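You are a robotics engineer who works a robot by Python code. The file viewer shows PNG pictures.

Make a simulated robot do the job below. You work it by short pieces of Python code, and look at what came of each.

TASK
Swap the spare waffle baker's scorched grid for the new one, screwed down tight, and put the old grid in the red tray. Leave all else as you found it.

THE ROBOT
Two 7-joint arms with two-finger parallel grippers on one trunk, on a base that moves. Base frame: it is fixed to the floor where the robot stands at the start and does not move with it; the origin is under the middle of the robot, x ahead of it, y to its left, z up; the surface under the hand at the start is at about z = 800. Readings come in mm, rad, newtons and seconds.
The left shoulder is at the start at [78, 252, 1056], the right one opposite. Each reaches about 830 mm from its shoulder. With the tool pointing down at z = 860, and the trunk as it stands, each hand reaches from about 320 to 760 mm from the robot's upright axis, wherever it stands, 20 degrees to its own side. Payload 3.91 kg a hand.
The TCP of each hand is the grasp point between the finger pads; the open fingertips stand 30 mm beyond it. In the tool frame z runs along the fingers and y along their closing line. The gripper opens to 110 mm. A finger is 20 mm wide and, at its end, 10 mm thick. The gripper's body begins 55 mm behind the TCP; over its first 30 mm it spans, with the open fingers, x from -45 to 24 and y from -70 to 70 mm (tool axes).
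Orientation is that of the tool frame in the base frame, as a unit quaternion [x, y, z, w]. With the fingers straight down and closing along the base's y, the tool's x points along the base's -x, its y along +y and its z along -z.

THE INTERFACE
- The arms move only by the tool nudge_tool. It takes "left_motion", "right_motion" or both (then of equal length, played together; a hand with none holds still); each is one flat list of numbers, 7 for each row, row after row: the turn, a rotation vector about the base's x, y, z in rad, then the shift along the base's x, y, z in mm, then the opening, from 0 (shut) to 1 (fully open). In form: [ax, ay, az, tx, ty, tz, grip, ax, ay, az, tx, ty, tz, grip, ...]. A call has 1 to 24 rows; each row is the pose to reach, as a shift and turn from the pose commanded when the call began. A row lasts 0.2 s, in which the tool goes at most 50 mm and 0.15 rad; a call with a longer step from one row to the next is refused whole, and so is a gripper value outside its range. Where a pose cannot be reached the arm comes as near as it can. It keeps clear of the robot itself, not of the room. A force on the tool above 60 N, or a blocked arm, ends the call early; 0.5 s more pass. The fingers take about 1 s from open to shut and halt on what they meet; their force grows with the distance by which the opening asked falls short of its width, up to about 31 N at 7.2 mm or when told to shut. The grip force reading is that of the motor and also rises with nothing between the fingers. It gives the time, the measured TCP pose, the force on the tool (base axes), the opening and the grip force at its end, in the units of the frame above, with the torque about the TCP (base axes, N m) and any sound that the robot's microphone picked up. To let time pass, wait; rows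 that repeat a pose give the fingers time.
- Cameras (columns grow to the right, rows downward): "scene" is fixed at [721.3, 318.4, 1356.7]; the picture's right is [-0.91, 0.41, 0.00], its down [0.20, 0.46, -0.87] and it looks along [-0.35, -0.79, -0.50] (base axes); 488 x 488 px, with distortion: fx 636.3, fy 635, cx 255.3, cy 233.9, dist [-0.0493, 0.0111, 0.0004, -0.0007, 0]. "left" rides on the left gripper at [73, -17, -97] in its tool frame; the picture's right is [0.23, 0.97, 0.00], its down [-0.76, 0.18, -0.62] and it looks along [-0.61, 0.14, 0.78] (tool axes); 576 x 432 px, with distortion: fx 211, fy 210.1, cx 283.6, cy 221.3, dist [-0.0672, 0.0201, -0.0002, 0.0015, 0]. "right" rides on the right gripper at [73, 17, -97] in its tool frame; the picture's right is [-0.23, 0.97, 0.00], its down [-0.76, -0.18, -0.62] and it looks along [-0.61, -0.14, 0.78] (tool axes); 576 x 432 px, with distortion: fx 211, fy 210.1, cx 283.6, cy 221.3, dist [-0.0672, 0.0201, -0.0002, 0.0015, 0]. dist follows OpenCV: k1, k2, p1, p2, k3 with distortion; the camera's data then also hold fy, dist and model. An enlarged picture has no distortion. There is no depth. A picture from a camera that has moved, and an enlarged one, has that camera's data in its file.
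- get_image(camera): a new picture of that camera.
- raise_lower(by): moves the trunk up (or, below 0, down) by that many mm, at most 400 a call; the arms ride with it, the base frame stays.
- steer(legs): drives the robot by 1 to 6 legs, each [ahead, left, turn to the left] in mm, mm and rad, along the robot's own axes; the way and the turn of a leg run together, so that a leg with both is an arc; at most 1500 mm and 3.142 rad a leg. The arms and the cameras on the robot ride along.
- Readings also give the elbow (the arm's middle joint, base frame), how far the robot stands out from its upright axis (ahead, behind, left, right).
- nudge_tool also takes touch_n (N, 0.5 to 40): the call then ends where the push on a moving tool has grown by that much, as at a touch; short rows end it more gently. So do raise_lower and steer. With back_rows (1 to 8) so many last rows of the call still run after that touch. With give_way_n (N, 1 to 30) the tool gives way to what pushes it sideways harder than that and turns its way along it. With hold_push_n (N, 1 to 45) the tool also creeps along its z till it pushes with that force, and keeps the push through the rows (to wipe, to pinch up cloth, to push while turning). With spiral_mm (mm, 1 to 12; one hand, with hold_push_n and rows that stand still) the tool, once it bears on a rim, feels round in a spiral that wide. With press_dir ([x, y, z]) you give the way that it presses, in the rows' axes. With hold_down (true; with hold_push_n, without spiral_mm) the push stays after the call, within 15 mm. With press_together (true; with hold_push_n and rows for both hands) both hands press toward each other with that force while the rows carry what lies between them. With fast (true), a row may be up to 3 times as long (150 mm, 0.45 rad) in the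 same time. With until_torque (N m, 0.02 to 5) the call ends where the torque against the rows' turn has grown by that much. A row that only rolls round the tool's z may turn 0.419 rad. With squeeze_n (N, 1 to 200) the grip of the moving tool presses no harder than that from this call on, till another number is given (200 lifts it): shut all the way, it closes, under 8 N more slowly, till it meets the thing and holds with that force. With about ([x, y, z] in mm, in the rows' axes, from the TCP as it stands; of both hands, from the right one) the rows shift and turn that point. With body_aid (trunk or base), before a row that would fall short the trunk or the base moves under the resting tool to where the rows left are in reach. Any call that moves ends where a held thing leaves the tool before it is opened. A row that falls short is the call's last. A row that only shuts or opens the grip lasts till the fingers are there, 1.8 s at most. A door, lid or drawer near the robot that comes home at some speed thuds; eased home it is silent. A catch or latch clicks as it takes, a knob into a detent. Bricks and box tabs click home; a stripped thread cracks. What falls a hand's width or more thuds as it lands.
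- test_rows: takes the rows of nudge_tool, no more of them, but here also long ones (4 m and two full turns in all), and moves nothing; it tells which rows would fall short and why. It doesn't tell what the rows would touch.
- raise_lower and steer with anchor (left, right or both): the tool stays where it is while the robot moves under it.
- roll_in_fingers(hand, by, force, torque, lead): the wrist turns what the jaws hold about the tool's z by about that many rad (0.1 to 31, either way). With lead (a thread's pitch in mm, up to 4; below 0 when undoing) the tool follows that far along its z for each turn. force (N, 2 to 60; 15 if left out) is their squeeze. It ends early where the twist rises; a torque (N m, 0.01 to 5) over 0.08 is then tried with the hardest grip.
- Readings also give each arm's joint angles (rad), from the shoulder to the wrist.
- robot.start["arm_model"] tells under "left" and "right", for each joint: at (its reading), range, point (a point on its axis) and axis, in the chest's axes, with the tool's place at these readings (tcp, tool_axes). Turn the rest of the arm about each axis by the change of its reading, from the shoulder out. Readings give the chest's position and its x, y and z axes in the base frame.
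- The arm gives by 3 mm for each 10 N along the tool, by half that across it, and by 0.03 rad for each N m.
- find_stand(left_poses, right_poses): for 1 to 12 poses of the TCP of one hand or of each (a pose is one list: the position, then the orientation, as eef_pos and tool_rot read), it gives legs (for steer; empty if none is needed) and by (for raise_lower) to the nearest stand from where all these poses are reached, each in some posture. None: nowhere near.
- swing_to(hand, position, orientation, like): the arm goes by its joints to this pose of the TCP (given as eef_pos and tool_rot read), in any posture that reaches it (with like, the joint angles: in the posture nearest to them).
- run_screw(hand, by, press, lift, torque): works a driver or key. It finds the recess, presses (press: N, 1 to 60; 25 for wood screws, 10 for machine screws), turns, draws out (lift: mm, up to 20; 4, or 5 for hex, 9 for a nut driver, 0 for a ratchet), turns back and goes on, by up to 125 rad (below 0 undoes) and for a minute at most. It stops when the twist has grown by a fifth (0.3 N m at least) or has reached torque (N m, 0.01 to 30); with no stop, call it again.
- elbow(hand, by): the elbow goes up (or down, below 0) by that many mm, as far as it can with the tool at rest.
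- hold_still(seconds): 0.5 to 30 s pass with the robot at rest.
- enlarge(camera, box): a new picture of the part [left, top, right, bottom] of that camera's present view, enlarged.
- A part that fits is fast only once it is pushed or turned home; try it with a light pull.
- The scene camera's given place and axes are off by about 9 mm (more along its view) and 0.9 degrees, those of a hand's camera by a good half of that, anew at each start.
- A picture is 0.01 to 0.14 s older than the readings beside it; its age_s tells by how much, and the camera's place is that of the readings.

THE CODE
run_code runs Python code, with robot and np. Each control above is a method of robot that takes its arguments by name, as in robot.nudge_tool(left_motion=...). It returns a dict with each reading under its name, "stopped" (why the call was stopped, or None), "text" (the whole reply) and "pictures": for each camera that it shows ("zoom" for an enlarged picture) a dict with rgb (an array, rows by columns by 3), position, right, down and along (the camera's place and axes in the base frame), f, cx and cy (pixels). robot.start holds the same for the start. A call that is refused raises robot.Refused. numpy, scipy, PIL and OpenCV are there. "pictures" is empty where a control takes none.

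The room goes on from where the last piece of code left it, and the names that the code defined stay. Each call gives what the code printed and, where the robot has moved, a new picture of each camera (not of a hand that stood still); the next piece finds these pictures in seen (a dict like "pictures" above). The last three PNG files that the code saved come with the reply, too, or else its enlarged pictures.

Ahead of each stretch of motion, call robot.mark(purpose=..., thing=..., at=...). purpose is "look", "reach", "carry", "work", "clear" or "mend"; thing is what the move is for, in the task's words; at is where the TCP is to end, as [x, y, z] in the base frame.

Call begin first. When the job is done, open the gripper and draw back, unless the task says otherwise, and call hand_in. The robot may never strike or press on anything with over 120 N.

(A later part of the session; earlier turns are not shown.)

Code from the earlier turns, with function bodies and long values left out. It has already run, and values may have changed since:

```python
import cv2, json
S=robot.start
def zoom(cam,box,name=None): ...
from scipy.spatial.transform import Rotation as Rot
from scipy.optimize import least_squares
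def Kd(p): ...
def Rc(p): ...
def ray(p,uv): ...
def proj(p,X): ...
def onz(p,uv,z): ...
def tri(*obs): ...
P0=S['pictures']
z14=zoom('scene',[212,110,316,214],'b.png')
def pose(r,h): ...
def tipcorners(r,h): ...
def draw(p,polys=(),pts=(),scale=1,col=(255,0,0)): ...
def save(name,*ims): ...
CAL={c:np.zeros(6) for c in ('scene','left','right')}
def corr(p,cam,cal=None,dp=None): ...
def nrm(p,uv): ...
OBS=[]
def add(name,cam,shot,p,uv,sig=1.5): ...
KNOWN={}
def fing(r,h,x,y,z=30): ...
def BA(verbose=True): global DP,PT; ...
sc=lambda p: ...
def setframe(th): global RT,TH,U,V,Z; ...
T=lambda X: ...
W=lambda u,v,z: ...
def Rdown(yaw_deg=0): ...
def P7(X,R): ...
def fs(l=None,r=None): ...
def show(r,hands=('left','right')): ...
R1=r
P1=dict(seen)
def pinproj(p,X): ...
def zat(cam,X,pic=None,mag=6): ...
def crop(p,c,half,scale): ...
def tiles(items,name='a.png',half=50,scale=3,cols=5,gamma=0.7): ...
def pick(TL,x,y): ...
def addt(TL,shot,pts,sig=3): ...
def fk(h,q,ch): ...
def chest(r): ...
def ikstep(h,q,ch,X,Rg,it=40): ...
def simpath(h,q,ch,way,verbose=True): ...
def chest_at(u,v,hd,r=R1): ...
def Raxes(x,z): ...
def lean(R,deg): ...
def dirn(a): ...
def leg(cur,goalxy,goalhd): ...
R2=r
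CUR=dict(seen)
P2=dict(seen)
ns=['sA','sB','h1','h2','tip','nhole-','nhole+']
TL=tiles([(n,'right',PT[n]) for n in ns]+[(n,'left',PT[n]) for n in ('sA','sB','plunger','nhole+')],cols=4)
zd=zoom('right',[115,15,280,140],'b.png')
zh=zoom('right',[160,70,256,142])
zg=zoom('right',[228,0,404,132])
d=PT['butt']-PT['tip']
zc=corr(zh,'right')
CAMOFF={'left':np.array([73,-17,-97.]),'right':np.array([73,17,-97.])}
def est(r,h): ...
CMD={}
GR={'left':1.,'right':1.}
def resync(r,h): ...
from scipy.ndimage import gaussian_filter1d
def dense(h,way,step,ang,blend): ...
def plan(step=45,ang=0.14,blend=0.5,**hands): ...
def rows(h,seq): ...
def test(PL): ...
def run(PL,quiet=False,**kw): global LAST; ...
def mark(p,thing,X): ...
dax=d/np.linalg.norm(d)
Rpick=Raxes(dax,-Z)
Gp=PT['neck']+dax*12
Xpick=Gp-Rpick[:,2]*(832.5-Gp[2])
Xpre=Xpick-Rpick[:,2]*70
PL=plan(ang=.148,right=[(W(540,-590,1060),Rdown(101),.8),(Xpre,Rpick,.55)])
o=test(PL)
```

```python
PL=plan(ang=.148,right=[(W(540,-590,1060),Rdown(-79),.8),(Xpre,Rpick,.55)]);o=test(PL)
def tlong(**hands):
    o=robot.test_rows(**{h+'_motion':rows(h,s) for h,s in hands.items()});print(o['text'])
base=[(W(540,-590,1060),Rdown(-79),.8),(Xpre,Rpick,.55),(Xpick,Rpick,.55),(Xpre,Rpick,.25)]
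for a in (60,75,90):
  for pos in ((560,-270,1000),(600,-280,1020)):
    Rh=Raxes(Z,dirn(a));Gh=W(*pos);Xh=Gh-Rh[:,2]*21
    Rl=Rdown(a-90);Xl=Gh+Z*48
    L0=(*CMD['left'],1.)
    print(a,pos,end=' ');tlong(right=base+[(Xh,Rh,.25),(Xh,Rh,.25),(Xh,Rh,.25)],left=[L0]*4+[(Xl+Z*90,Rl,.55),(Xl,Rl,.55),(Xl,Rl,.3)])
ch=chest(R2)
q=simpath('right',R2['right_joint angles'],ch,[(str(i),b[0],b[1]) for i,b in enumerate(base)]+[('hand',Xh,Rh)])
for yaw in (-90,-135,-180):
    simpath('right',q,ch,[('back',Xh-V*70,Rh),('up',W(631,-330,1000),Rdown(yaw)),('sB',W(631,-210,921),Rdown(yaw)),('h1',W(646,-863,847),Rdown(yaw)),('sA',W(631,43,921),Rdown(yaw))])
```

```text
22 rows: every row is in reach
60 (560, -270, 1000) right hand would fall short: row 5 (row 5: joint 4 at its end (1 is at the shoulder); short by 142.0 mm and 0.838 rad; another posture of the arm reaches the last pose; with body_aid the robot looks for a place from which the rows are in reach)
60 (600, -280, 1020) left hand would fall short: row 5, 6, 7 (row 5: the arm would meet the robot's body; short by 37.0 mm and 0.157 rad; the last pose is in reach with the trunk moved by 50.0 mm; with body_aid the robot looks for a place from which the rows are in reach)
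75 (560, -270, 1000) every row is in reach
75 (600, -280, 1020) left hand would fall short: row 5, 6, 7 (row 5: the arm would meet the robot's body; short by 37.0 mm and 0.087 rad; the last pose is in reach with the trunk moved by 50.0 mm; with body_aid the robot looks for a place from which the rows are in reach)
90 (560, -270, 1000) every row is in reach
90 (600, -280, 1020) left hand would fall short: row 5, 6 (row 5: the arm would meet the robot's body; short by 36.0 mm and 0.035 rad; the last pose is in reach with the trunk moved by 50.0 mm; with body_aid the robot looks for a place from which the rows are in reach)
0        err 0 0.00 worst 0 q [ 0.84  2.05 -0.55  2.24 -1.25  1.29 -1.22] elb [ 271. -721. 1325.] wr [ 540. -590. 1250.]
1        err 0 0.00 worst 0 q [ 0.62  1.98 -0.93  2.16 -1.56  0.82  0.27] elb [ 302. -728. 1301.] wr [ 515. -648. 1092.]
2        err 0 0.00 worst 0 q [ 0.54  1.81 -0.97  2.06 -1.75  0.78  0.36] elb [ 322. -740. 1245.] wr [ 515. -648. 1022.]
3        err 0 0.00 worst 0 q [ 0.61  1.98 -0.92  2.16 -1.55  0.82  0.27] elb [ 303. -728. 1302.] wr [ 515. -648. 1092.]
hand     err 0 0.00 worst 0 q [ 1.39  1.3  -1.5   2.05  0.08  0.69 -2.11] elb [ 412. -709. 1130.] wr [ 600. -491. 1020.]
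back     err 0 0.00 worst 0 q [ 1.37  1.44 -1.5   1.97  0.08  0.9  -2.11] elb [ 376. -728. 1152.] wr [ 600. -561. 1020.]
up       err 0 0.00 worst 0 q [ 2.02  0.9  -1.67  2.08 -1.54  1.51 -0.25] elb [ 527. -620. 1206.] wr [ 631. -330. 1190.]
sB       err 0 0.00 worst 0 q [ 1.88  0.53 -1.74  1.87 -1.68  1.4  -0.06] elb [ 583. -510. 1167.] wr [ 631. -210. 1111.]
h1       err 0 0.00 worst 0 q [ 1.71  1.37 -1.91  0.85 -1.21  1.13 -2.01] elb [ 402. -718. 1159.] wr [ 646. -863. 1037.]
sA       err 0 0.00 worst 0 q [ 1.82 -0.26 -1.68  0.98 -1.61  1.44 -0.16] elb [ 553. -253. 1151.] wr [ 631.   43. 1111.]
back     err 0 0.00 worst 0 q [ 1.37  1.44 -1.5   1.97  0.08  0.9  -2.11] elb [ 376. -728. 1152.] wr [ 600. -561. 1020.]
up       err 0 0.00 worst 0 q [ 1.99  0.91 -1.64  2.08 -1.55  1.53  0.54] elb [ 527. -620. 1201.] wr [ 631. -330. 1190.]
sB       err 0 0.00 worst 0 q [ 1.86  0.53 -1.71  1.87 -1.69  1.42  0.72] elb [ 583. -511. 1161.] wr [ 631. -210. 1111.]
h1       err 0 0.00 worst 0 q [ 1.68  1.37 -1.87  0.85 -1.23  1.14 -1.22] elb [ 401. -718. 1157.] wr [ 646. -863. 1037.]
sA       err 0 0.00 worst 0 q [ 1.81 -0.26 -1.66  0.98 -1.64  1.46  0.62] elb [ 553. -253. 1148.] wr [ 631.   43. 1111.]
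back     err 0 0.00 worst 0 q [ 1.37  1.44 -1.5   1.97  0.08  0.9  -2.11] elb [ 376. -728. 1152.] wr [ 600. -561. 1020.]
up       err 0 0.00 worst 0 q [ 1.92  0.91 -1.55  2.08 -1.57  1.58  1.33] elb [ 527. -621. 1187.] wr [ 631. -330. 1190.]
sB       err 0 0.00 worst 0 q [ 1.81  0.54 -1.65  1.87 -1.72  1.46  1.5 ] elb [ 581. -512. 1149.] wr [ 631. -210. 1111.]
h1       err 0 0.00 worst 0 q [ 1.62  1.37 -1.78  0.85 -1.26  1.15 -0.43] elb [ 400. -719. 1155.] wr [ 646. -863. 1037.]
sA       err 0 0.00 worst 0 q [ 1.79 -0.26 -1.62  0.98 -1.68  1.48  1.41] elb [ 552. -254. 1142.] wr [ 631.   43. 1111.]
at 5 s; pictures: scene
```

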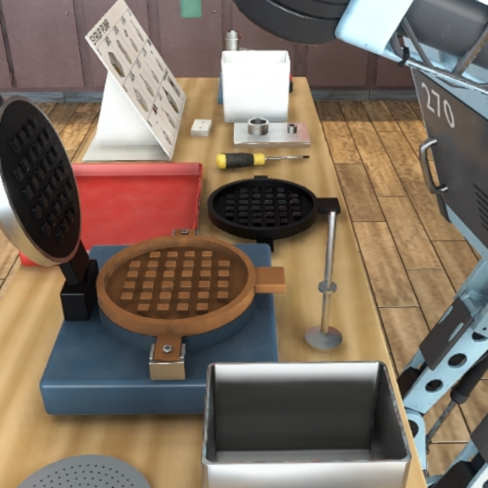

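```python
tlong(left=[(W(560,-250,1130),Rdown(0),1),(W(560,-250,1050),Rdown(0),1),(W(632,-211,1090),Rdown(0),1),(W(632,-211,1050),Rdown(0),1),(W(632,44,1100),Rdown(0),1),(W(632,44,1050),Rdown(0),1)])
mark('reach','screwdriver',Xpick)
r=run(PL)
```

```text
every row is in reach
right dev [-1.8 -2.4  0.9] [-0.18 -0.18 -0.13]
t 10.1 stopped None
right uvz [ 513.  -650.   903.4] x [0.976 0.219 0.002] z [ 0.003 -0.003 -1.   ] F [-0.2 -0.5  0.5] M [ 0.02  0.02 -0.03] w 59.8 gf 0.0 
   q [-0.482, 1.052, 0.787, 2.161, -1.922, 1.655, 0.129] elb [ 217. -726. 1077.]
at 10 s; pictures: scene, right
```

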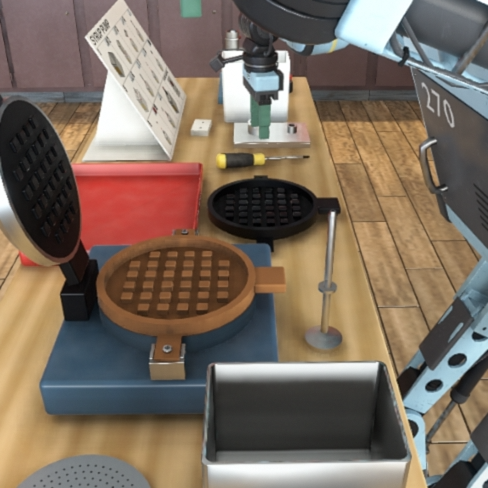

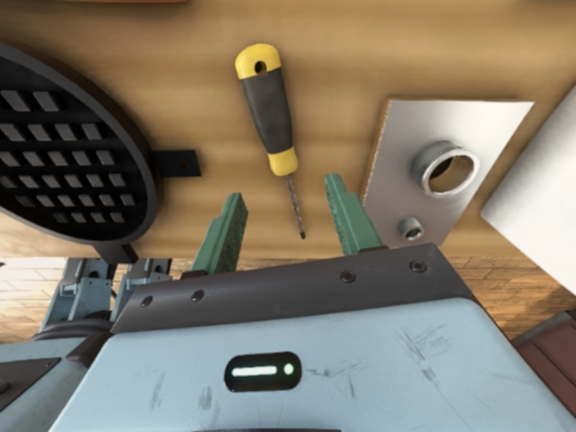

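```python
R3=r;CUR.update(seen)
print(T(r['right_eef_pos']),T(est(r,'right')[0]),T(fk('right',r['right_joint angles'],chest(r))[0]),r['chest position'],r['pictures'].keys())
def camtcp(h): 
    p=CUR[h];return np.array(p['position'])-pose(LAST,h)[1]@CAMOFF[h]
def best(r,h):
    t,R=pose(r,h);f=fk(h,r[h+'_joint angles'],chest(r))
    p=robot.get_image(camera=h)['pictures'][h];CUR[h]=p
    c=np.array(p['position'])-R@CAMOFF[h]
    return (t+c+.6*f[0])/2.6,R
print(T(best(r,'right')[0]),T(camtcp('right')),T(CMD['right'][0]))
def fingers(r,h,shot):
    t,R=best(r,h);w=r[h+'_grip_width']/2;o={}
    for sx in (-1,1):
        for sy in (-1,1):
            n=f'{h}{shot}_{sx}{sy}';KNOWN[n]=(t+R@np.array([9.8*sx,w*sy,29.8]),f'{h}{shot}');o[n]=KNOWN[n][0]
    return o
F=fingers(r,'right',3)
TL=tiles([(n,'right',PT[n]) for n in ('nhole-','tip','band')]+[(n,'right',X) for n,X in F.items()]+[(n,'scene',X) for n,X in F.items()],cols=4)
zc=zoom('right',[160,30,440,240]);zc=corr(zc,'right')
save('b.png',draw(zc,[np.array([PT['butt'],PT['tip']])]+[np.array([Xpick+Rpick@np.array([x,s*y,30]) for x,y in [(-10,30),(10,30),(10,40),(-10,40)]]) for s in (-1,1)],[Gp]))
```

```text
[ 512.987 -649.958  903.4  ] [ 512.987 -649.958  903.4  ] [ 513.775 -648.442  901.344] [125.8, -235.5, 1196.4] dict_keys([])
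[ 512.963 -648.811  902.72 ] [ 512.453 -647.885  902.866] [ 514.758 -647.59   902.5  ]
at 10 s; pictures: a.png, b.png
```

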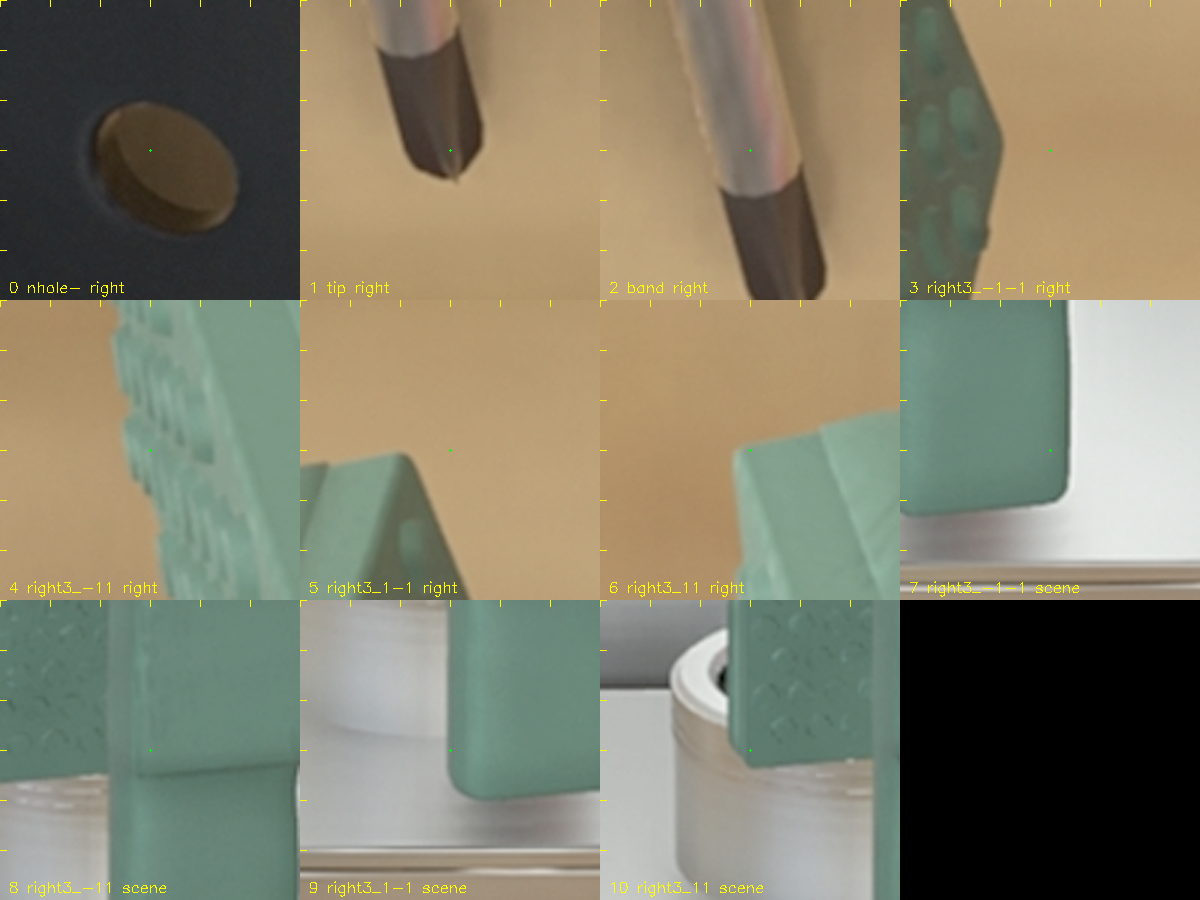

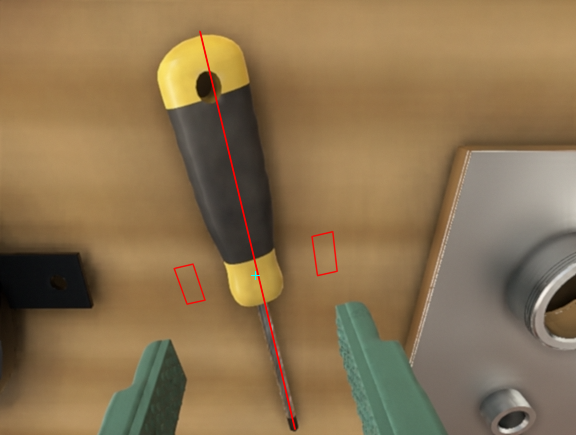

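```python
def nom(h):
    s=1 if h=='left' else -1
    al=np.array([-73,17*s,94.]);al/=np.linalg.norm(al);ri=np.array([17*s,73,0.]);ri/=np.linalg.norm(ri)
    return np.array([ri,np.cross(al,ri),al]).T
NOM={h:nom(h) for h in ('left','right')}
def bestp(r,h,p,v=False):
    t,R=pose(r,h);f=fk(h,r[h+'_joint angles'],chest(r));R2_=Rc(p)@NOM[h].T
    Rm=Rot.from_matrix([R,R2_,f[1]]).mean([1,1.3,.5]).as_matrix()
    c=np.array(p['position'])-Rm@CAMOFF[h]
    if v: print(h,c-t,f[0]-t,np.degrees(Rot.from_matrix([R2_@R.T,f[1]@R.T]).as_rotvec()).ravel())
    return (t+c+.6*f[0])/2.6,Rm
def repose(p,h,tp):
    t,R=tp;M=R@NOM[h];q=dict(p);q.update(position=t+R@CAMOFF[h],right=M[:,0],down=M[:,1],along=M[:,2]);return q
TP={}
for k,(rr,pp) in enumerate([(S,P0),(R1,P1),(R2,P2)]):
    for h in ('left','right'): TP[(h,k)]=bestp(rr,h,pp[h],True)
TP[('right',3)]=bestp(R3,'right',CUR['right'],True)
addt(TL,3,[(158,168),(450,181,6),(1003,146,6),(409,453,5),(734,447,5),(750,767,6)])
NEW=[]
I3=np.eye(3)
for o in OBS:
    n,cam,sh=o[:3]
    if cam!='scene':
        if n.startswith(cam):
            if n[len(cam)]=='0': X=pose(S,cam)[1].T@(KNOWN[n][0]-pose(S,cam)[0])
            else: 
                tb,Rb=best(R3,'right');X=Rb.T@(KNOWN[n][0]-tb)
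            KNOWN['own'+n]=(X,'rigid');o=('own'+n,cam,'rigid',NOM[cam],CAMOFF[cam],o[5],max(o[6],.0028))
        else:
            t,R=TP[(cam,sh)];o=(n,cam,sh,R@NOM[cam],t+R@CAMOFF[cam],o[5],o[6])
    NEW.append(o)
OBS[:]=NEW
def BA(verbose=True,only=None):
    names=sorted({o[0] for o in OBS if o[0] not in KNOWN and len({(q[1],q[2]) for q in OBS if q[0]==o[0]})>1})
    obs=[o for o in OBS if o[0] in names or o[0] in KNOWN]
    shots=sorted({(o[1],o[2]) for o in obs if o[1]!='scene' and o[2]!='rigid'},key=str); grp=sorted({KNOWN[o[0]][1] for o in obs if o[0] in KNOWN}-{'rigid'})
    cams=['scene','left','right'];X0=[]
    for n in names:
        A=np.zeros((3,3));b=np.zeros(3)
        for o in obs:
            if o[0]==n:
                v=o[3]@o[5];M=np.eye(3)-np.outer(v,v);A+=M;b+=M@o[4]
        X0.append(PT[n] if n in PT else np.linalg.solve(A,b))
    ns=len(shots)
    ci=np.array([cams.index(o[1]) for o in obs]); si=np.array([shots.index((o[1],o[2])) if (o[1],o[2]) in shots else ns for o in obs])
    R0=np.array([o[3] for o in obs]);t0=np.array([o[4] for o in obs]);B=np.array([o[5] for o in obs]);sg=np.array([o[6] for o in obs])
    KX=np.array([KNOWN[o[0]][0] if o[0] in KNOWN else np.zeros(3) for o in obs])
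    pi=np.array([len(names)+(grp+['rigid']).index(KNOWN[o[0]][1]) if o[0] in KNOWN else names.index(o[0]) for o in obs])
    def unpack(x): return x[:18].reshape(3,6),x[18:18+6*ns].reshape(-1,6),x[18+6*ns:].reshape(-1,3)
    def res(x,o=False):
        C,D,X=unpack(x); D1=np.vstack([D,np.zeros(6)]);X1=np.vstack([X,np.zeros(3)])
        R=Rot.from_rotvec(D1[:,:3]).as_matrix()[si]@R0@Rot.from_rotvec(C[:,:3].copy()).as_matrix()[ci]
        t=t0+np.einsum('nij,nj->ni',R0,C[ci,3:])+D1[si,3:]
        Y=np.einsum('nji,nj->ni',R,X1[pi]+KX-t);Y/=np.linalg.norm(Y,axis=1)[:,None]
        e=(Y-B)/sg[:,None]
        if o: return np.linalg.norm(e,axis=1)
        return np.concatenate([e.ravel(),C[0,:3]/0.011,C[0,3:]/np.array([7,7,14]),C[1:,:3].ravel()/0.007,(C[1:,3:]/np.array([4,4,8])).ravel(),D[:,:3].ravel()/0.0012,D[:,3:].ravel()/0.55,X[len(names):].ravel()/0.7])
    x0=np.concatenate([np.concatenate([CAL[c] for c in cams]),np.zeros(6*ns),np.ravel(X0),np.zeros(3*len(grp))])
    s=least_squares(res,x0,x_scale='jac',loss='soft_l1',f_scale=2.5)
    C,D,X=unpack(s.x)
    for i,c in enumerate(cams): CAL[c]=C[i].copy()
    sd=np.sqrt(np.diag(np.linalg.pinv(s.jac.T@s.jac,rcond=1e-15))); sC,sD,sX=unpack(sd)
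    PT.update({n:X[i] for i,n in enumerate(names)}); DP.clear();DP.update({sh:D[i] for i,sh in enumerate(shots)})
    if verbose:
        for i,c in enumerate(cams): print(c,np.degrees(C[i,:3]),C[i,3:],'+-',np.degrees(sC[i,:3]).round(2),sC[i,3:].round(1))
        e=res(s.x,True)
        print('big',[(o[0],o[1],o[2],round(float(v),1)) for o,v in zip(obs,e) if v>2],'rms',np.sqrt((e**2).mean()))
        for i,n in enumerate(names):
            if not n.startswith('_') and (only is None or n in only): print(n,T(X[i]).round(1),sX[i].round(1))
BA();print(DP)
STATE={'right':TP[('right',3)],'left':TP[('left',2)]}
_zoom0=zoom
def zoom(cam,box,name=None):
    p=_zoom0(cam,box,name)
    return p if cam=='scene' else repose(p,cam,STATE[cam])
def refresh(r,hands=('left','right')):
    for h in hands:
        p=robot.get_image(camera=h)['pictures'][h];STATE[h]=bestp(r,h,p);CUR[h]=repose(p,h,STATE[h])
def est(r,h):
    refresh(r,(h,));return STATE[h]
```

```text
left [-2.017  1.23   1.11 ] [-0.645 -0.916  0.496] [-0.006 -0.047  0.014  0.039  0.084 -0.139]
right [ 0.05   0.913 -0.14 ] [-1.592 -0.654  0.925] [-0.032 -0.12   0.035  0.042 -0.145  0.024]
left [-2.778  0.43   1.622] [1.38  1.337 0.632] [ 0.011 -0.186 -0.027  0.026 -0.201  0.131]
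right [-0.484  0.334  0.481] [0.404 0.476 0.021] [-0.003  0.108  0.014  0.032  0.036  0.082]
left [-1.895 -0.374  1.94 ] [ 1.762 -1.504 -0.823] [0.049 0.101 0.009 0.054 0.202 0.088]
right [ 0.869 -1.028  0.788] [ 0.218 -0.723 -0.047] [ 0.038  0.028 -0.108 -0.076 -0.026 -0.04 ]
right [ 0.162  2.174 -0.422] [ 1.307  1.101 -2.056] [-0.012  0.115 -0.064  0.09   0.198 -0.005]
scene [-0.558 -0.529 -0.546] [  1.581   7.391 -13.546] +- [0.07 0.08 0.15] [1.3 1.1 2. ]
left [ 0.869 -0.22   0.528] [ 0.212 -6.076  8.774] +- [0.14 0.11 0.09] [0.4 0.4 0.5]
right [ 0.23   0.182 -0.421] [-0.715 -0.715 -7.826] +- [0.12 0.09 0.08] [0.4 0.4 0.5]
big [('ownleft0-11', 'left', 'rigid', 2.4)] rms 0.7415673067905986
band [ 419.1 -670.6  805.8] [1.1 1.6 1.4]
butt [ 603.9 -628.9  815.1] [1.5 2.8 2.3]
h1 [ 645.9 -863.5  812.4] [0.8 1.8 1.5]
h2 [ 648.7 -827.7  812.3] [0.8 1.6 1.4]
neck [ 502.5 -650.9  810.3] [1.1 1.8 1.6]
nhole+ [ 512.  -295.8  812.9] [0.6 0.6 1.1]
nhole- [ 512.7 -551.5  812.9] [0.5 0.5 0.8]
ntab+ [ 376.  -398.1  828.3] [1.9 2.8 2.4]
ntab- [ 375.3 -442.4  825. ] [2.2 3.4 2.7]
plunger [440.9 -72.  999.3] [0.4 0.4 0.5]
sA [631.1  44.2 891.7] [0.8 0.7 0.8]
sB [ 631.7 -211.5  891.8] [0.5 0.6 0.7]
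tab+ [493.8 -61.8 899.7] [1.4 2.6 2.5]
tab- [ 493.6 -106.9  896.2] [1.1 1.2 1.4]
tip [ 404.7 -674.4  804.8] [0.8 0.7 0.9]
{('left', 0): array([-0.001,  0.   , -0.   , -0.027, -0.297,  0.211]), ('left', 1): array([ 0.   ,  0.   ,  0.   ,  0.031, -0.073, -0.138]), ('left', 2): array([-0.   ,  0.   , -0.   ,  0.015,  0.048,  0.085]), ('right', 0): array([-0.001, -0.   , -0.   , -0.032, -0.12 ,  0.38 ]), ('right', 1): array([ 0.   ,  0.   ,  0.   , -0.266, -0.257, -0.239]), ('right', 2): array([ 0.   ,  0.001,  0.   , -0.308,  0.246,  0.338]), ('right', 3): array([ 0.   , -0.   , -0.   ,  0.244,  0.143,  0.094])}
at 10 s; pictures: none, as the robot has not moved
```

```python
CAMG={'left':np.array([75,-16.7,-98.4]),'right':np.array([73,17.4,-97.1])};CS={'left':[],'right':[]}
def bestp(r,h,p,v=False):
    t,R=pose(r,h);f=fk(h,r[h+'_joint angles'],chest(r));R2_=Rc(p)@NOM[h].T
    Rm=Rot.from_matrix([R,R2_,f[1]]).mean([1,1.3,.5]).as_matrix()
    c=np.array(p['position'])-Rm@CAMG[h];CS[h].append(Rm.T@(np.array(p['position'])-t))
    return (t+c+.6*f[0])/2.6,Rm
for k,(rr,pp) in enumerate([(S,P0),(R1,P1),(R2,P2)]): TP[('left',k)]=bestp(rr,'left',pp['left'])
OBS[:]=[(o[0],o[1],o[2],TP[o[1:3]][1]@NOM['left'],TP[o[1:3]][0]+TP[o[1:3]][1]@CAMOFF['left'],o[5],o[6]) if o[1]=='left' and o[2]!='rigid' else o for o in OBS]
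BA(False);STATE['left']=TP[('left',2)];CMD['left']=TP[('left',2)];CMD['right']=(STATE['right'][0],STATE['right'][1])
DRV0={n:PT[n].copy() for n in ('tip','neck','butt')}
dax=PT['butt']-PT['tip'];dax/=np.linalg.norm(dax)
zt=-Z+dax*(dax@Z);Rpick=Raxes(dax,zt);Gp=PT['neck']+dax*12;Xpick=Gp-Rpick[:,2]*(833.5-Gp[2]);print(T(Gp),T(Xpick),T(Rpick[:,2]))
mark('reach','screwdriver',Xpick)
PL=plan(step=30,right=[(Xpick,Rpick,.5)]);PL['right']+=[(Xpick,Rpick,0.)]
r=run(PL);print(r['pictures'].keys())
zoom('scene',[205,95,315,205],'a.png');zoom('right',[120,0,440,240],'b.png')
```

```text
[ 514.104 -648.297  810.873] [ 512.991 -648.551  833.471] [ 0.049  0.011 -0.999]
right dev [ 0.2  1.2 -0.5] [ 0.12 -0.03 -0.16]
t 11.8 stopped None
right uvz [ 512.6 -647.5  832.3] x [0.974 0.22  0.052] z [ 0.05   0.014 -0.999] F [-0.5 -0.9  0.2] M [ 0.    0.02 -0.02] w 26.3 gf 31.2 
   q [-0.487, 1.019, 0.602, 2.086, -2.042, 1.424, 0.098] elb [ 205. -720. 1068.]
dict_keys([])
at 12 s; pictures: scene, right, a.png, b.png
```

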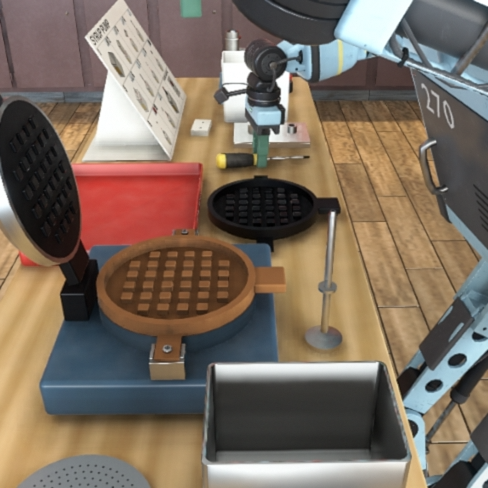

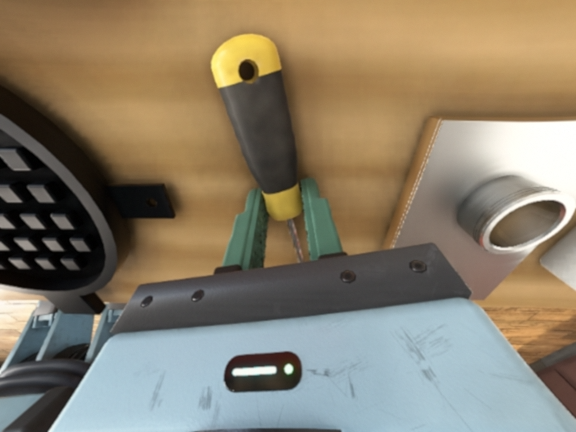

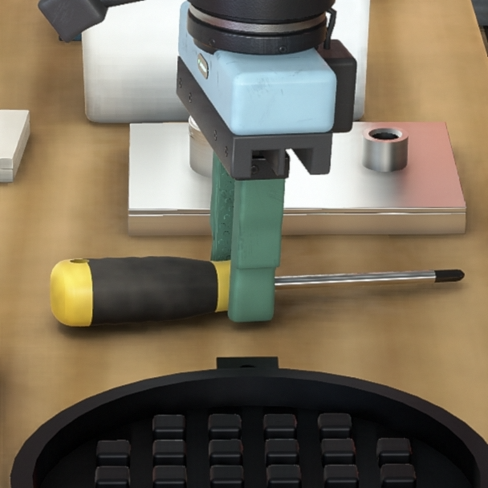

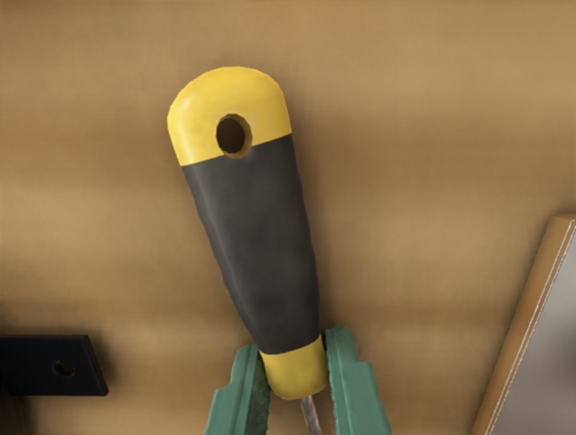

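```python
PICK=(CMD['right'][0].copy(),CMD['right'][1].copy());tR,RR=STATE['right']
DinR={n:RR.T@(X-tR) for n,X in DRV0.items()};print(DinR)
zpick=zoom('right',[120,0,440,240])
a=88;Rh=Raxes(Z,dirn(a));Gh=W(570,-258,1010);Xh=Gh-Rh[:,2]*22.3;Rl=Rdown(a-90);Xl=Gh+Z*48
PL=plan(right=[(Xpick+Z*80,None,0),(Xh,Rh,0)],left=[(Xl+Z*110,Rl,.58)]);test(PL)
for X,R,g in PL['right'][::2]: print(T(X+R@DinR['tip']).round(),T(X+R@DinR['butt']).round())
```

```text
{'tip': array([-113.18 ,    2.592,   22.45 ]), 'neck': array([-12.454,   1.191,  22.088]), 'butt': array([91.375,  2.   , 22.647])}
17 rows: every row is in reach
[ 404. -676.  829.] [ 604. -630.  840.]
[ 411. -660.  882.] [ 606. -604.  906.]
[ 431. -615.  876.] [ 610. -539.  939.]
[ 454. -563.  870.] [ 609. -477.  972.]
[ 480. -506.  867.] [ 604. -421. 1005.]
[ 507. -443.  868.] [ 597. -369. 1037.]
[ 533. -376.  874.] [ 588. -324. 1065.]
[ 558. -305.  886.] [ 578. -282. 1088.]
[ 573. -258.  897.] [ 572. -258. 1101.]
at 12 s; pictures: scene, 109_zoom.png
```

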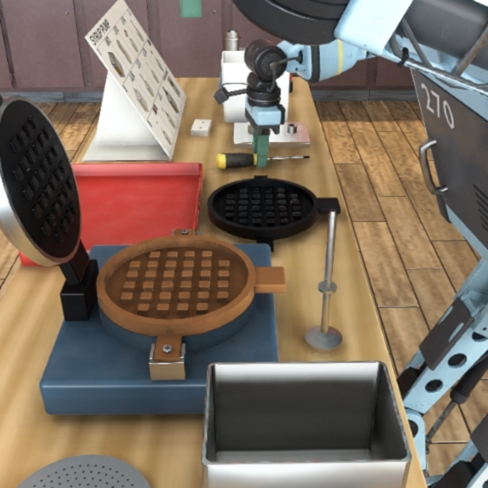

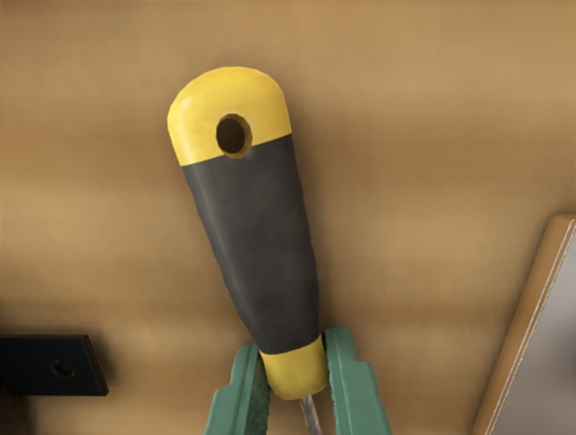

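```python
PL=plan(right=[(Xpick+Z*95,None,0),(Xh,Rh,0)],left=[(Xl+Z*100,Rl,.58)])
mark('carry','screwdriver',Xh)
r=run(PL)
zs=zoom('scene',[110,0,370,260],'a.png');zr=zoom('right',[120,0,440,240],'b.png');zl=zoom('left',[170,90,400,262],'c.png')
```

```text
right dev [1.8 2.5 0.9] [ 0.16 -0.34  0.47]
left dev [-1.  -0.5 -1.1] [ 0.29  0.09 -0.18]
t 15.7 stopped None
right uvz [ 571.9 -278.7 1011. ] x [-0.007 -0.002  1.   ] z [0.027 1.    0.002] F [-0.  -0.7 -0.4] M [-0.01 -0.    0.02] w 26.3 gf 31.5 
   q [0.297, 0.515, 0.026, 2.154, -1.204, 1.152, -1.084] elb [ 299. -580.  899.]
left uvz [ 569.  -259.1 1157.1] x [-0.999  0.038  0.001] z [-0.001  0.006 -1.   ] F [ 0.1 -0.2 -0.4] M [ 0.    0.02 -0.02] w 65.3 gf 0.1 
   q [2.269, -0.195, -1.447, 1.344, 1.881, -1.7, 1.384] elb [ 496.   38. 1300.]
at 16 s; pictures: scene, right, left, a.png, b.png, c.png
```

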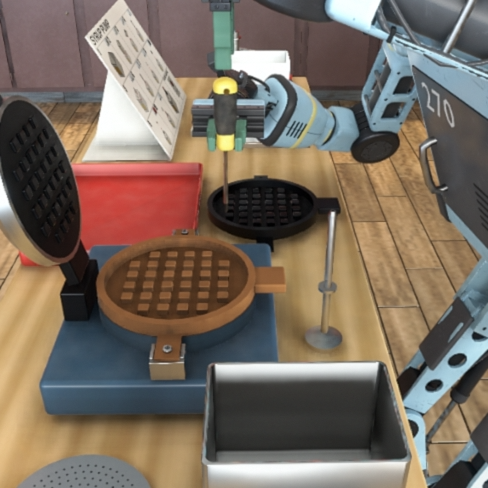

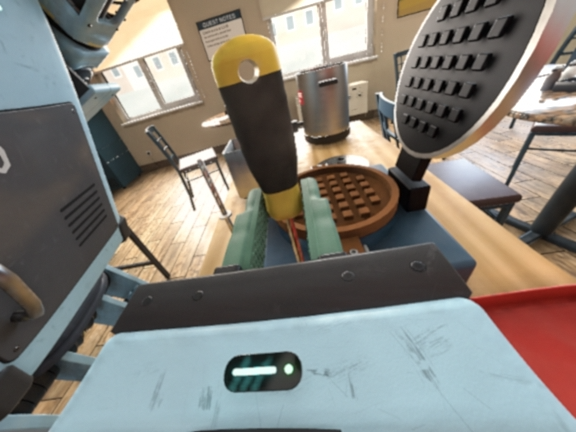

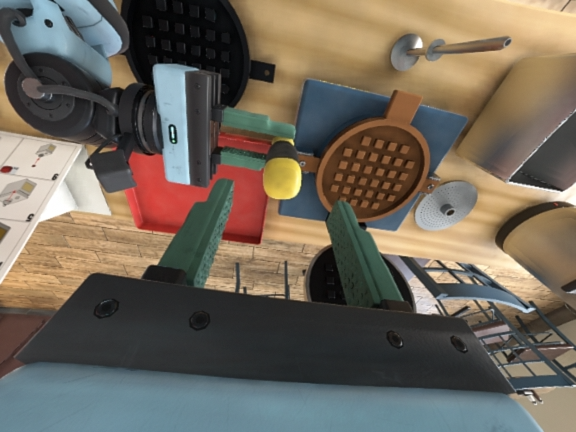

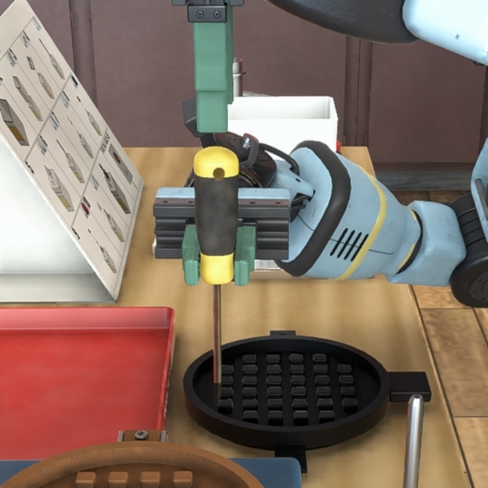

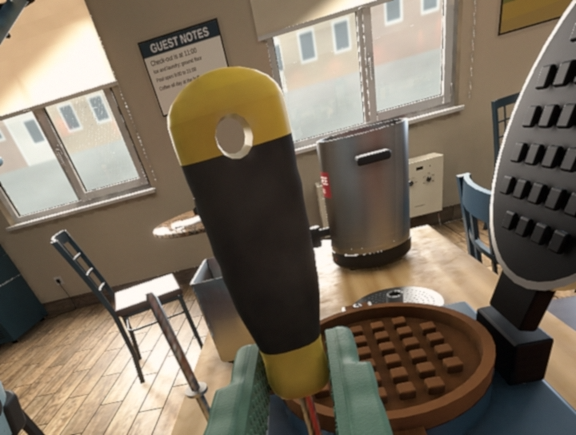

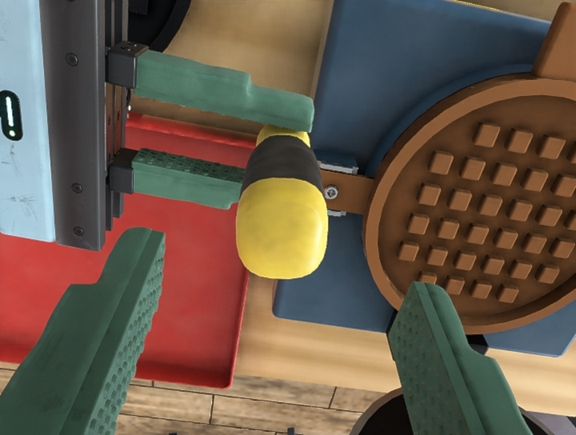

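```python
def fingers(r,h,shot):
    t,R=STATE[h];w=r[h+'_grip_width']/2+.3;o={}
    for sx in (-1,1):
        for sy in (-1,1):
            n=f'{h}{shot}_{sx}{sy}';KNOWN[n]=(t+R@np.array([9.8*sx,w*sy,29.8]),f'{h}{shot}');o[n]=KNOWN[n][0]
    return o
tR,RR=STATE['right'];tL,RL=STATE['left']
Dn={n:tR+RR@(X*np.array([1,0,1])) for n,X in DinR.items()}
TL=tiles([(n,'left',PT[n]) for n in ('sA','sB','plunger','nhole+')]+[(n,'right',PT[n]) for n in ('sB','plunger')]+[('dtip','scene',Dn['tip']),('dneck','scene',Dn['neck']-Z*12)],cols=4)
def box(t,R,lo,hi):
    c=[t+R@np.array([x,y,z]) for z in (lo[2],hi[2]) for x,y in ((lo[0],lo[1]),(hi[0],lo[1]),(hi[0],hi[1]),(lo[0],hi[1]))]
    return [np.array(c[:4]),np.array(c[4:])]+[np.array([c[i],c[i+4]]) for i in range(4)]
def fbox(h,w,tp=None):
    t,R=tp or STATE[h];return box(t,R,(-10,w/2,0),(10,w/2+10,30))+box(t,R,(-10,-w/2-10,0),(10,-w/2,30))
ov=fbox('right',26.3)+fbox('left',65.3)+[np.array([Dn['tip'],Dn['butt']])]
zs1=zoom('scene',[185,20,266,101]);zs2=zoom('scene',[185,90,266,171])
save('b.png',draw(sc(zs1),ov),draw(sc(zs2),ov))
zl=zoom('left',[215,110,355,215]);save('c.png',draw(corr(zl,'left'),ov,[Dn['butt'],Dn['butt']-Z*22,Dn['neck']+Z*22],scale=2))
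```

```text
at 16 s; pictures: a.png, b.png, c.png
```

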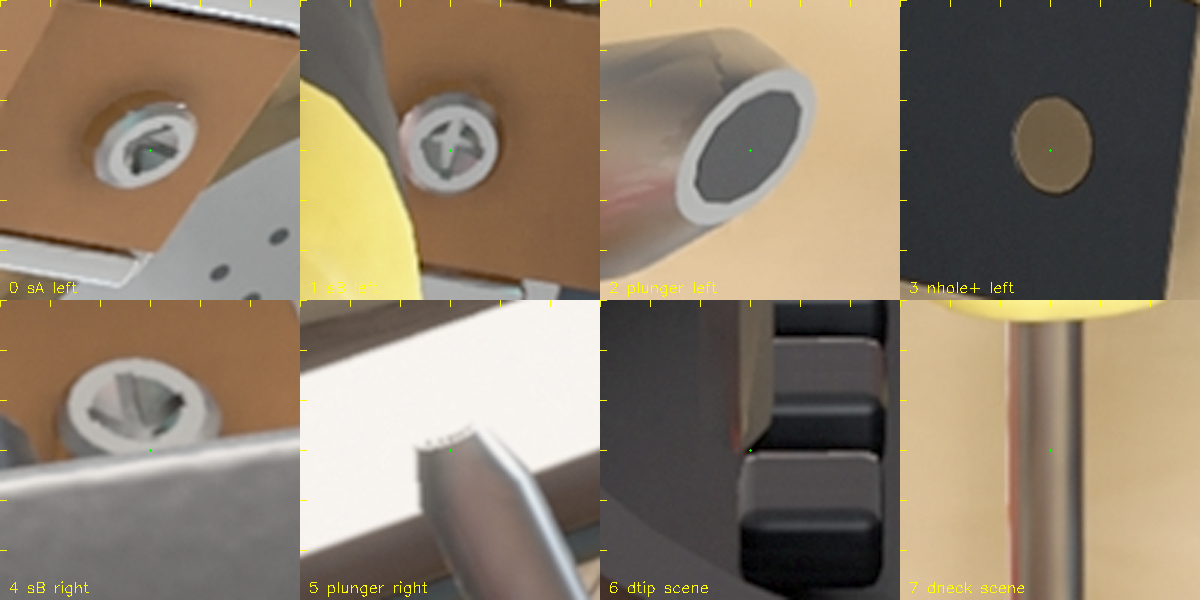

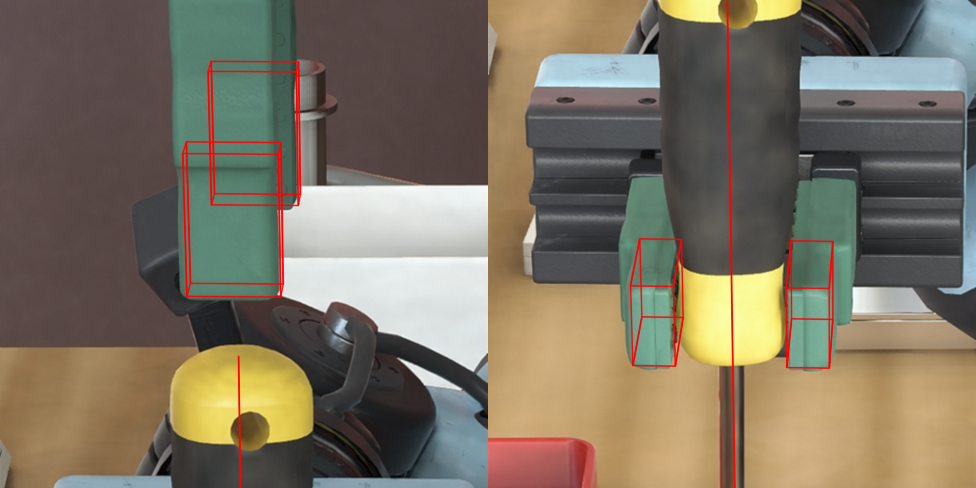

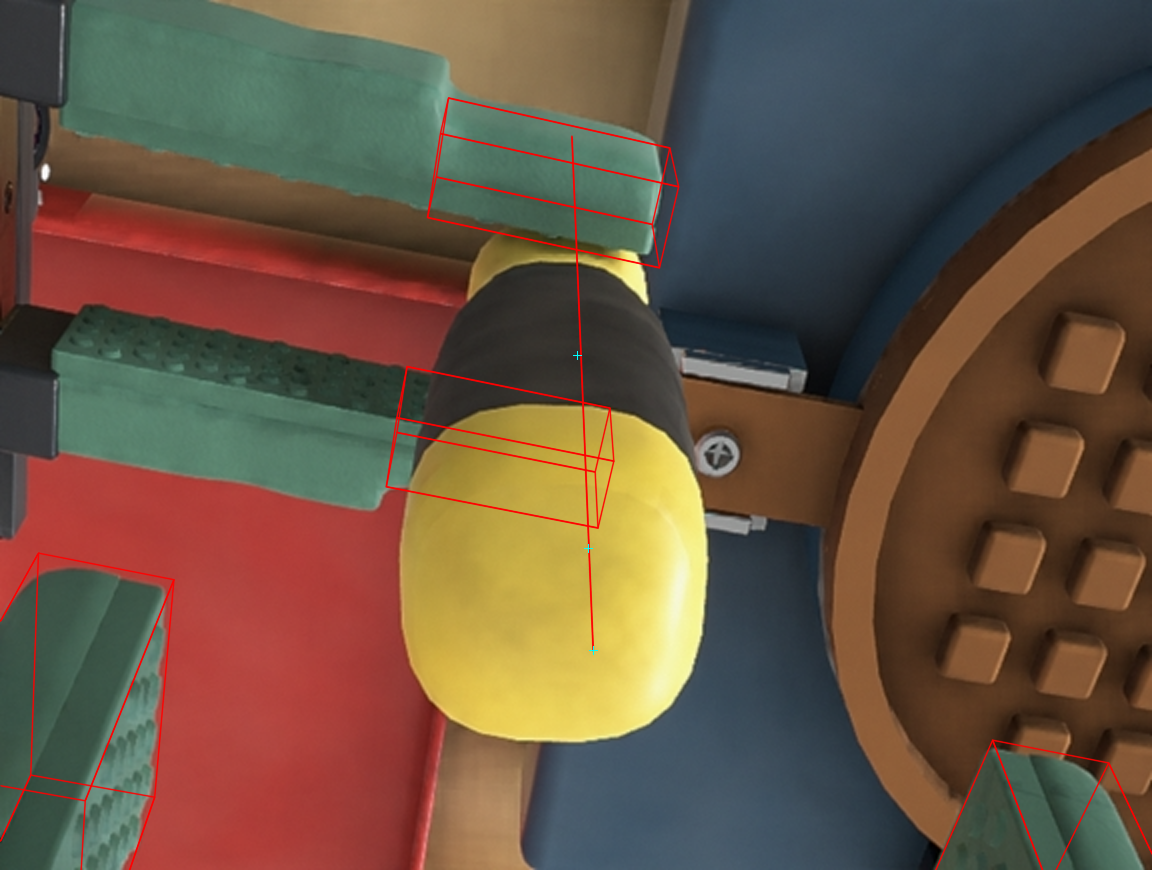

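```python
addt(TL,4,[(152,150),(451,148),(747,146),(1052,145),(136,405),(447,438,5)])
BA(only=('sA','sB','h1','h2'))
bt=Dn['butt']-U*1.4-V*3.3;tp=Dn['tip']-U*.3-V*1.5
ax=(tp-bt)/np.linalg.norm(tp-bt);print(T(bt),T(tp),T(ax))
Rl=Raxes(Rdown(a-90)[:,0],ax);Xl=bt+ax*45
CMD['left']=STATE['left']
mark('reach','screwdriver',Xl)
PL=plan(step=35,left=[(Xl,Rl,.45)]);test(PL);PL['left']+=[(Xl,Rl,0.)]
r=run(PL);show(r,('right',));refresh(r)
zs=zoom('scene',[150,50,310,210],'a.png');zr=zoom('right',[120,0,440,240],'b.png')
```

```text
scene [-0.569 -0.577 -0.384] [  2.145   6.835 -12.319] +- [0.07 0.07 0.13] [1.1 1.  1.8]
left [ 0.831 -0.223  0.557] [ 0.316 -6.029  8.133] +- [0.12 0.1  0.08] [0.4 0.4 0.5]
right [ 0.146  0.225 -0.358] [-0.839 -0.782 -8.393] +- [0.1  0.08 0.07] [0.3 0.4 0.4]
big [('ownleft0-11', 'left', 'rigid', 2.2)] rms 0.785955202139605
h1 [ 645.7 -862.2  813.3] [0.8 1.7 1.4]
h2 [ 648.5 -826.5  813.2] [0.7 1.5 1.3]
sA [631.2  44.3 893. ] [0.6 0.6 0.7]
sB [ 631.6 -211.1  893. ] [0.4 0.4 0.6]
[ 569.696 -258.736 1102.305] [ 572.006 -256.554  897.754] [ 0.011  0.011 -1.   ]
4 rows: every row is in reach
left dev [0.3 0.4 0.4] [-0.38 -0.09  0.26]
t 17.6 stopped None
left uvz [ 570.7 -258.6 1057.6] x [-0.999  0.032 -0.013] z [ 0.013  0.004 -1.   ] F [-1.4 -0.1  2.1] M [-0.06  0.04 -0.07] w 28.8 gf 31.2 
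   q [2.128, -0.176, -1.592, 1.463, 1.752, -1.541, 1.447] elb [ 511.   46. 1251.]
t 17.6 stopped None
right uvz [ 572.3 -278.4 1010.8] x [-0.004 -0.001  1.   ] z [0.028 1.    0.001] F [ 0.5  0.3 -0.9] M [ 0.03  0.01 -0.02] w 26.3 gf 30.7 
   q [0.297, 0.515, 0.024, 2.154, -1.206, 1.15, -1.082] elb [ 297. -577.  901.]
at 18 s; pictures: scene, right, left, a.png, b.png
```

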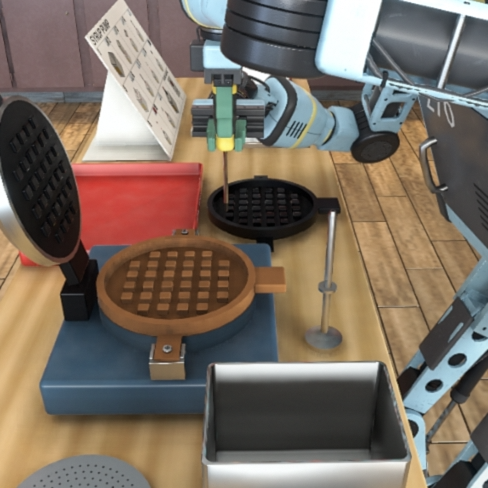

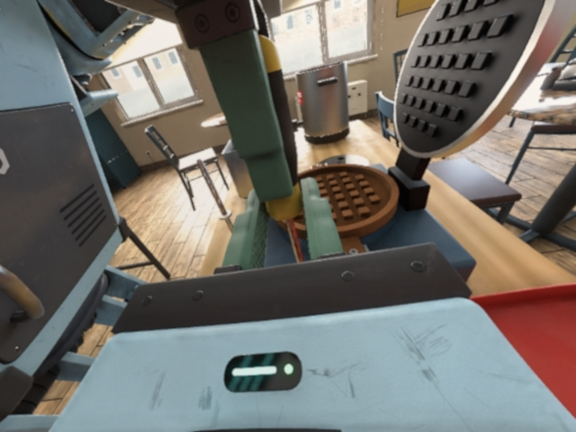

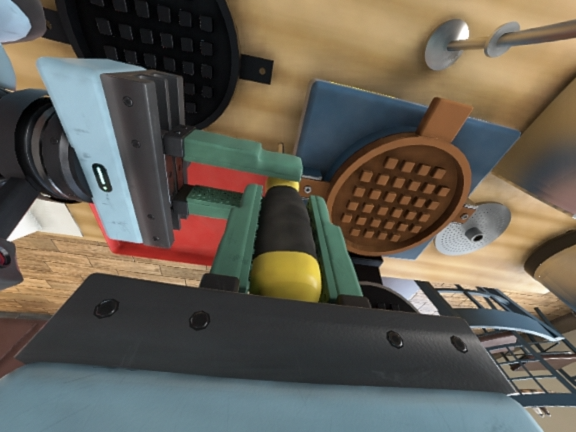

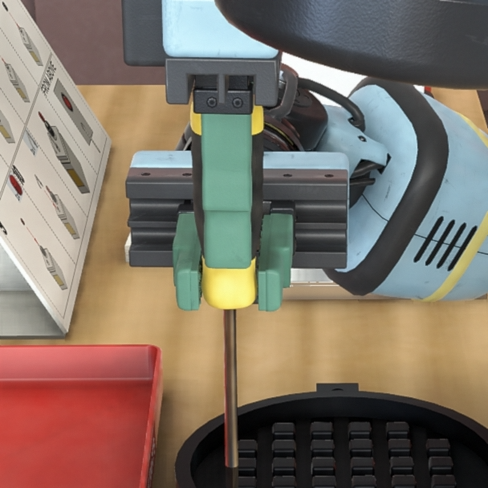

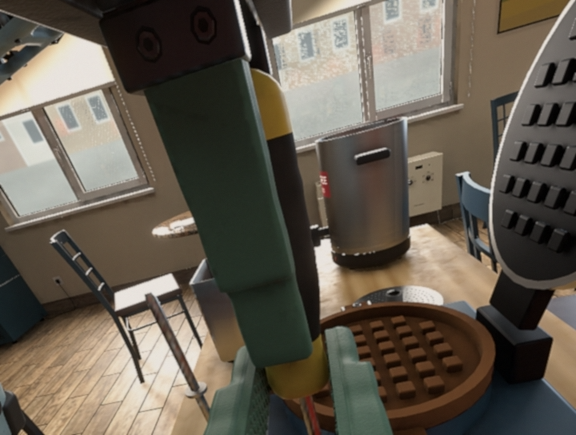

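```python
HAND={h:(CMD[h][0].copy(),CMD[h][1].copy()) for h in CMD};HANDS={h:STATE[h] for h in STATE};zhand=zr
Xw=Xh-Rh[:,2]*75+U*15
mark('clear','screwdriver',Xw)
PL=plan(right=[(Xh-Rh[:,2]*35,Rh,.45),(Xw,Rh,.45)]);PL['right']=[(Xh,Rh,.45)]+[(X,R,.45) for X,R,g in PL['right']]
r=run(PL)
tL,RL=HANDS['left'];TIP=RL.T@(tp-tL);print('tip in left',TIP)
Rs=Rdown(-2)
Xs=PT['sB']+Z*9-Rs@TIP
mark('reach','screw of the scorched grid',Xs)
r=run(plan(step=30,left=[((CMD['left'][0]+Xs)/2+Z*10,None,0),(Xs,Rs,0)]));refresh(r)
def tipw(): return STATE['left'][0]+STATE['left'][1]@TIP
TL=tiles([('tip5',c,tipw()) for c in ('scene','left','right')],half=120,scale=2)
```

```text
right dev [1.2 0.8 0.5] [ 0.05 -0.18  0.29]
t 19.5 stopped None
right uvz [ 583.4 -355.2 1010.2] x [-0.004 -0.001  1.   ] z [0.032 0.999 0.001] F [-0.5  0.5  0.5] M [-0.02 -0.01  0.  ] w 49.5 gf 0.0 
   q [0.248, 0.585, 0.215, 2.047, -1.031, 1.306, -1.166] elb [ 288. -603.  914.]
tip in left [  0.568   0.572 159.942]
left dev [1.2 0.6 0.3] [-0.22 -0.19  0.36]
t 20.6 stopped None
left uvz [ 633.5 -210.6 1061.8] x [-1.     0.028 -0.005] z [ 0.005 -0.003 -1.   ] F [-0.2  0.4 -1.9] M [-0.02  0.04 -0.01] w 28.9 gf 31.4 
   q [2.119, -0.089, -1.606, 1.337, 1.758, -1.559, 1.236] elb [ 512.   77. 1249.]
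at 21 s; pictures: scene, right, left, a.png
```

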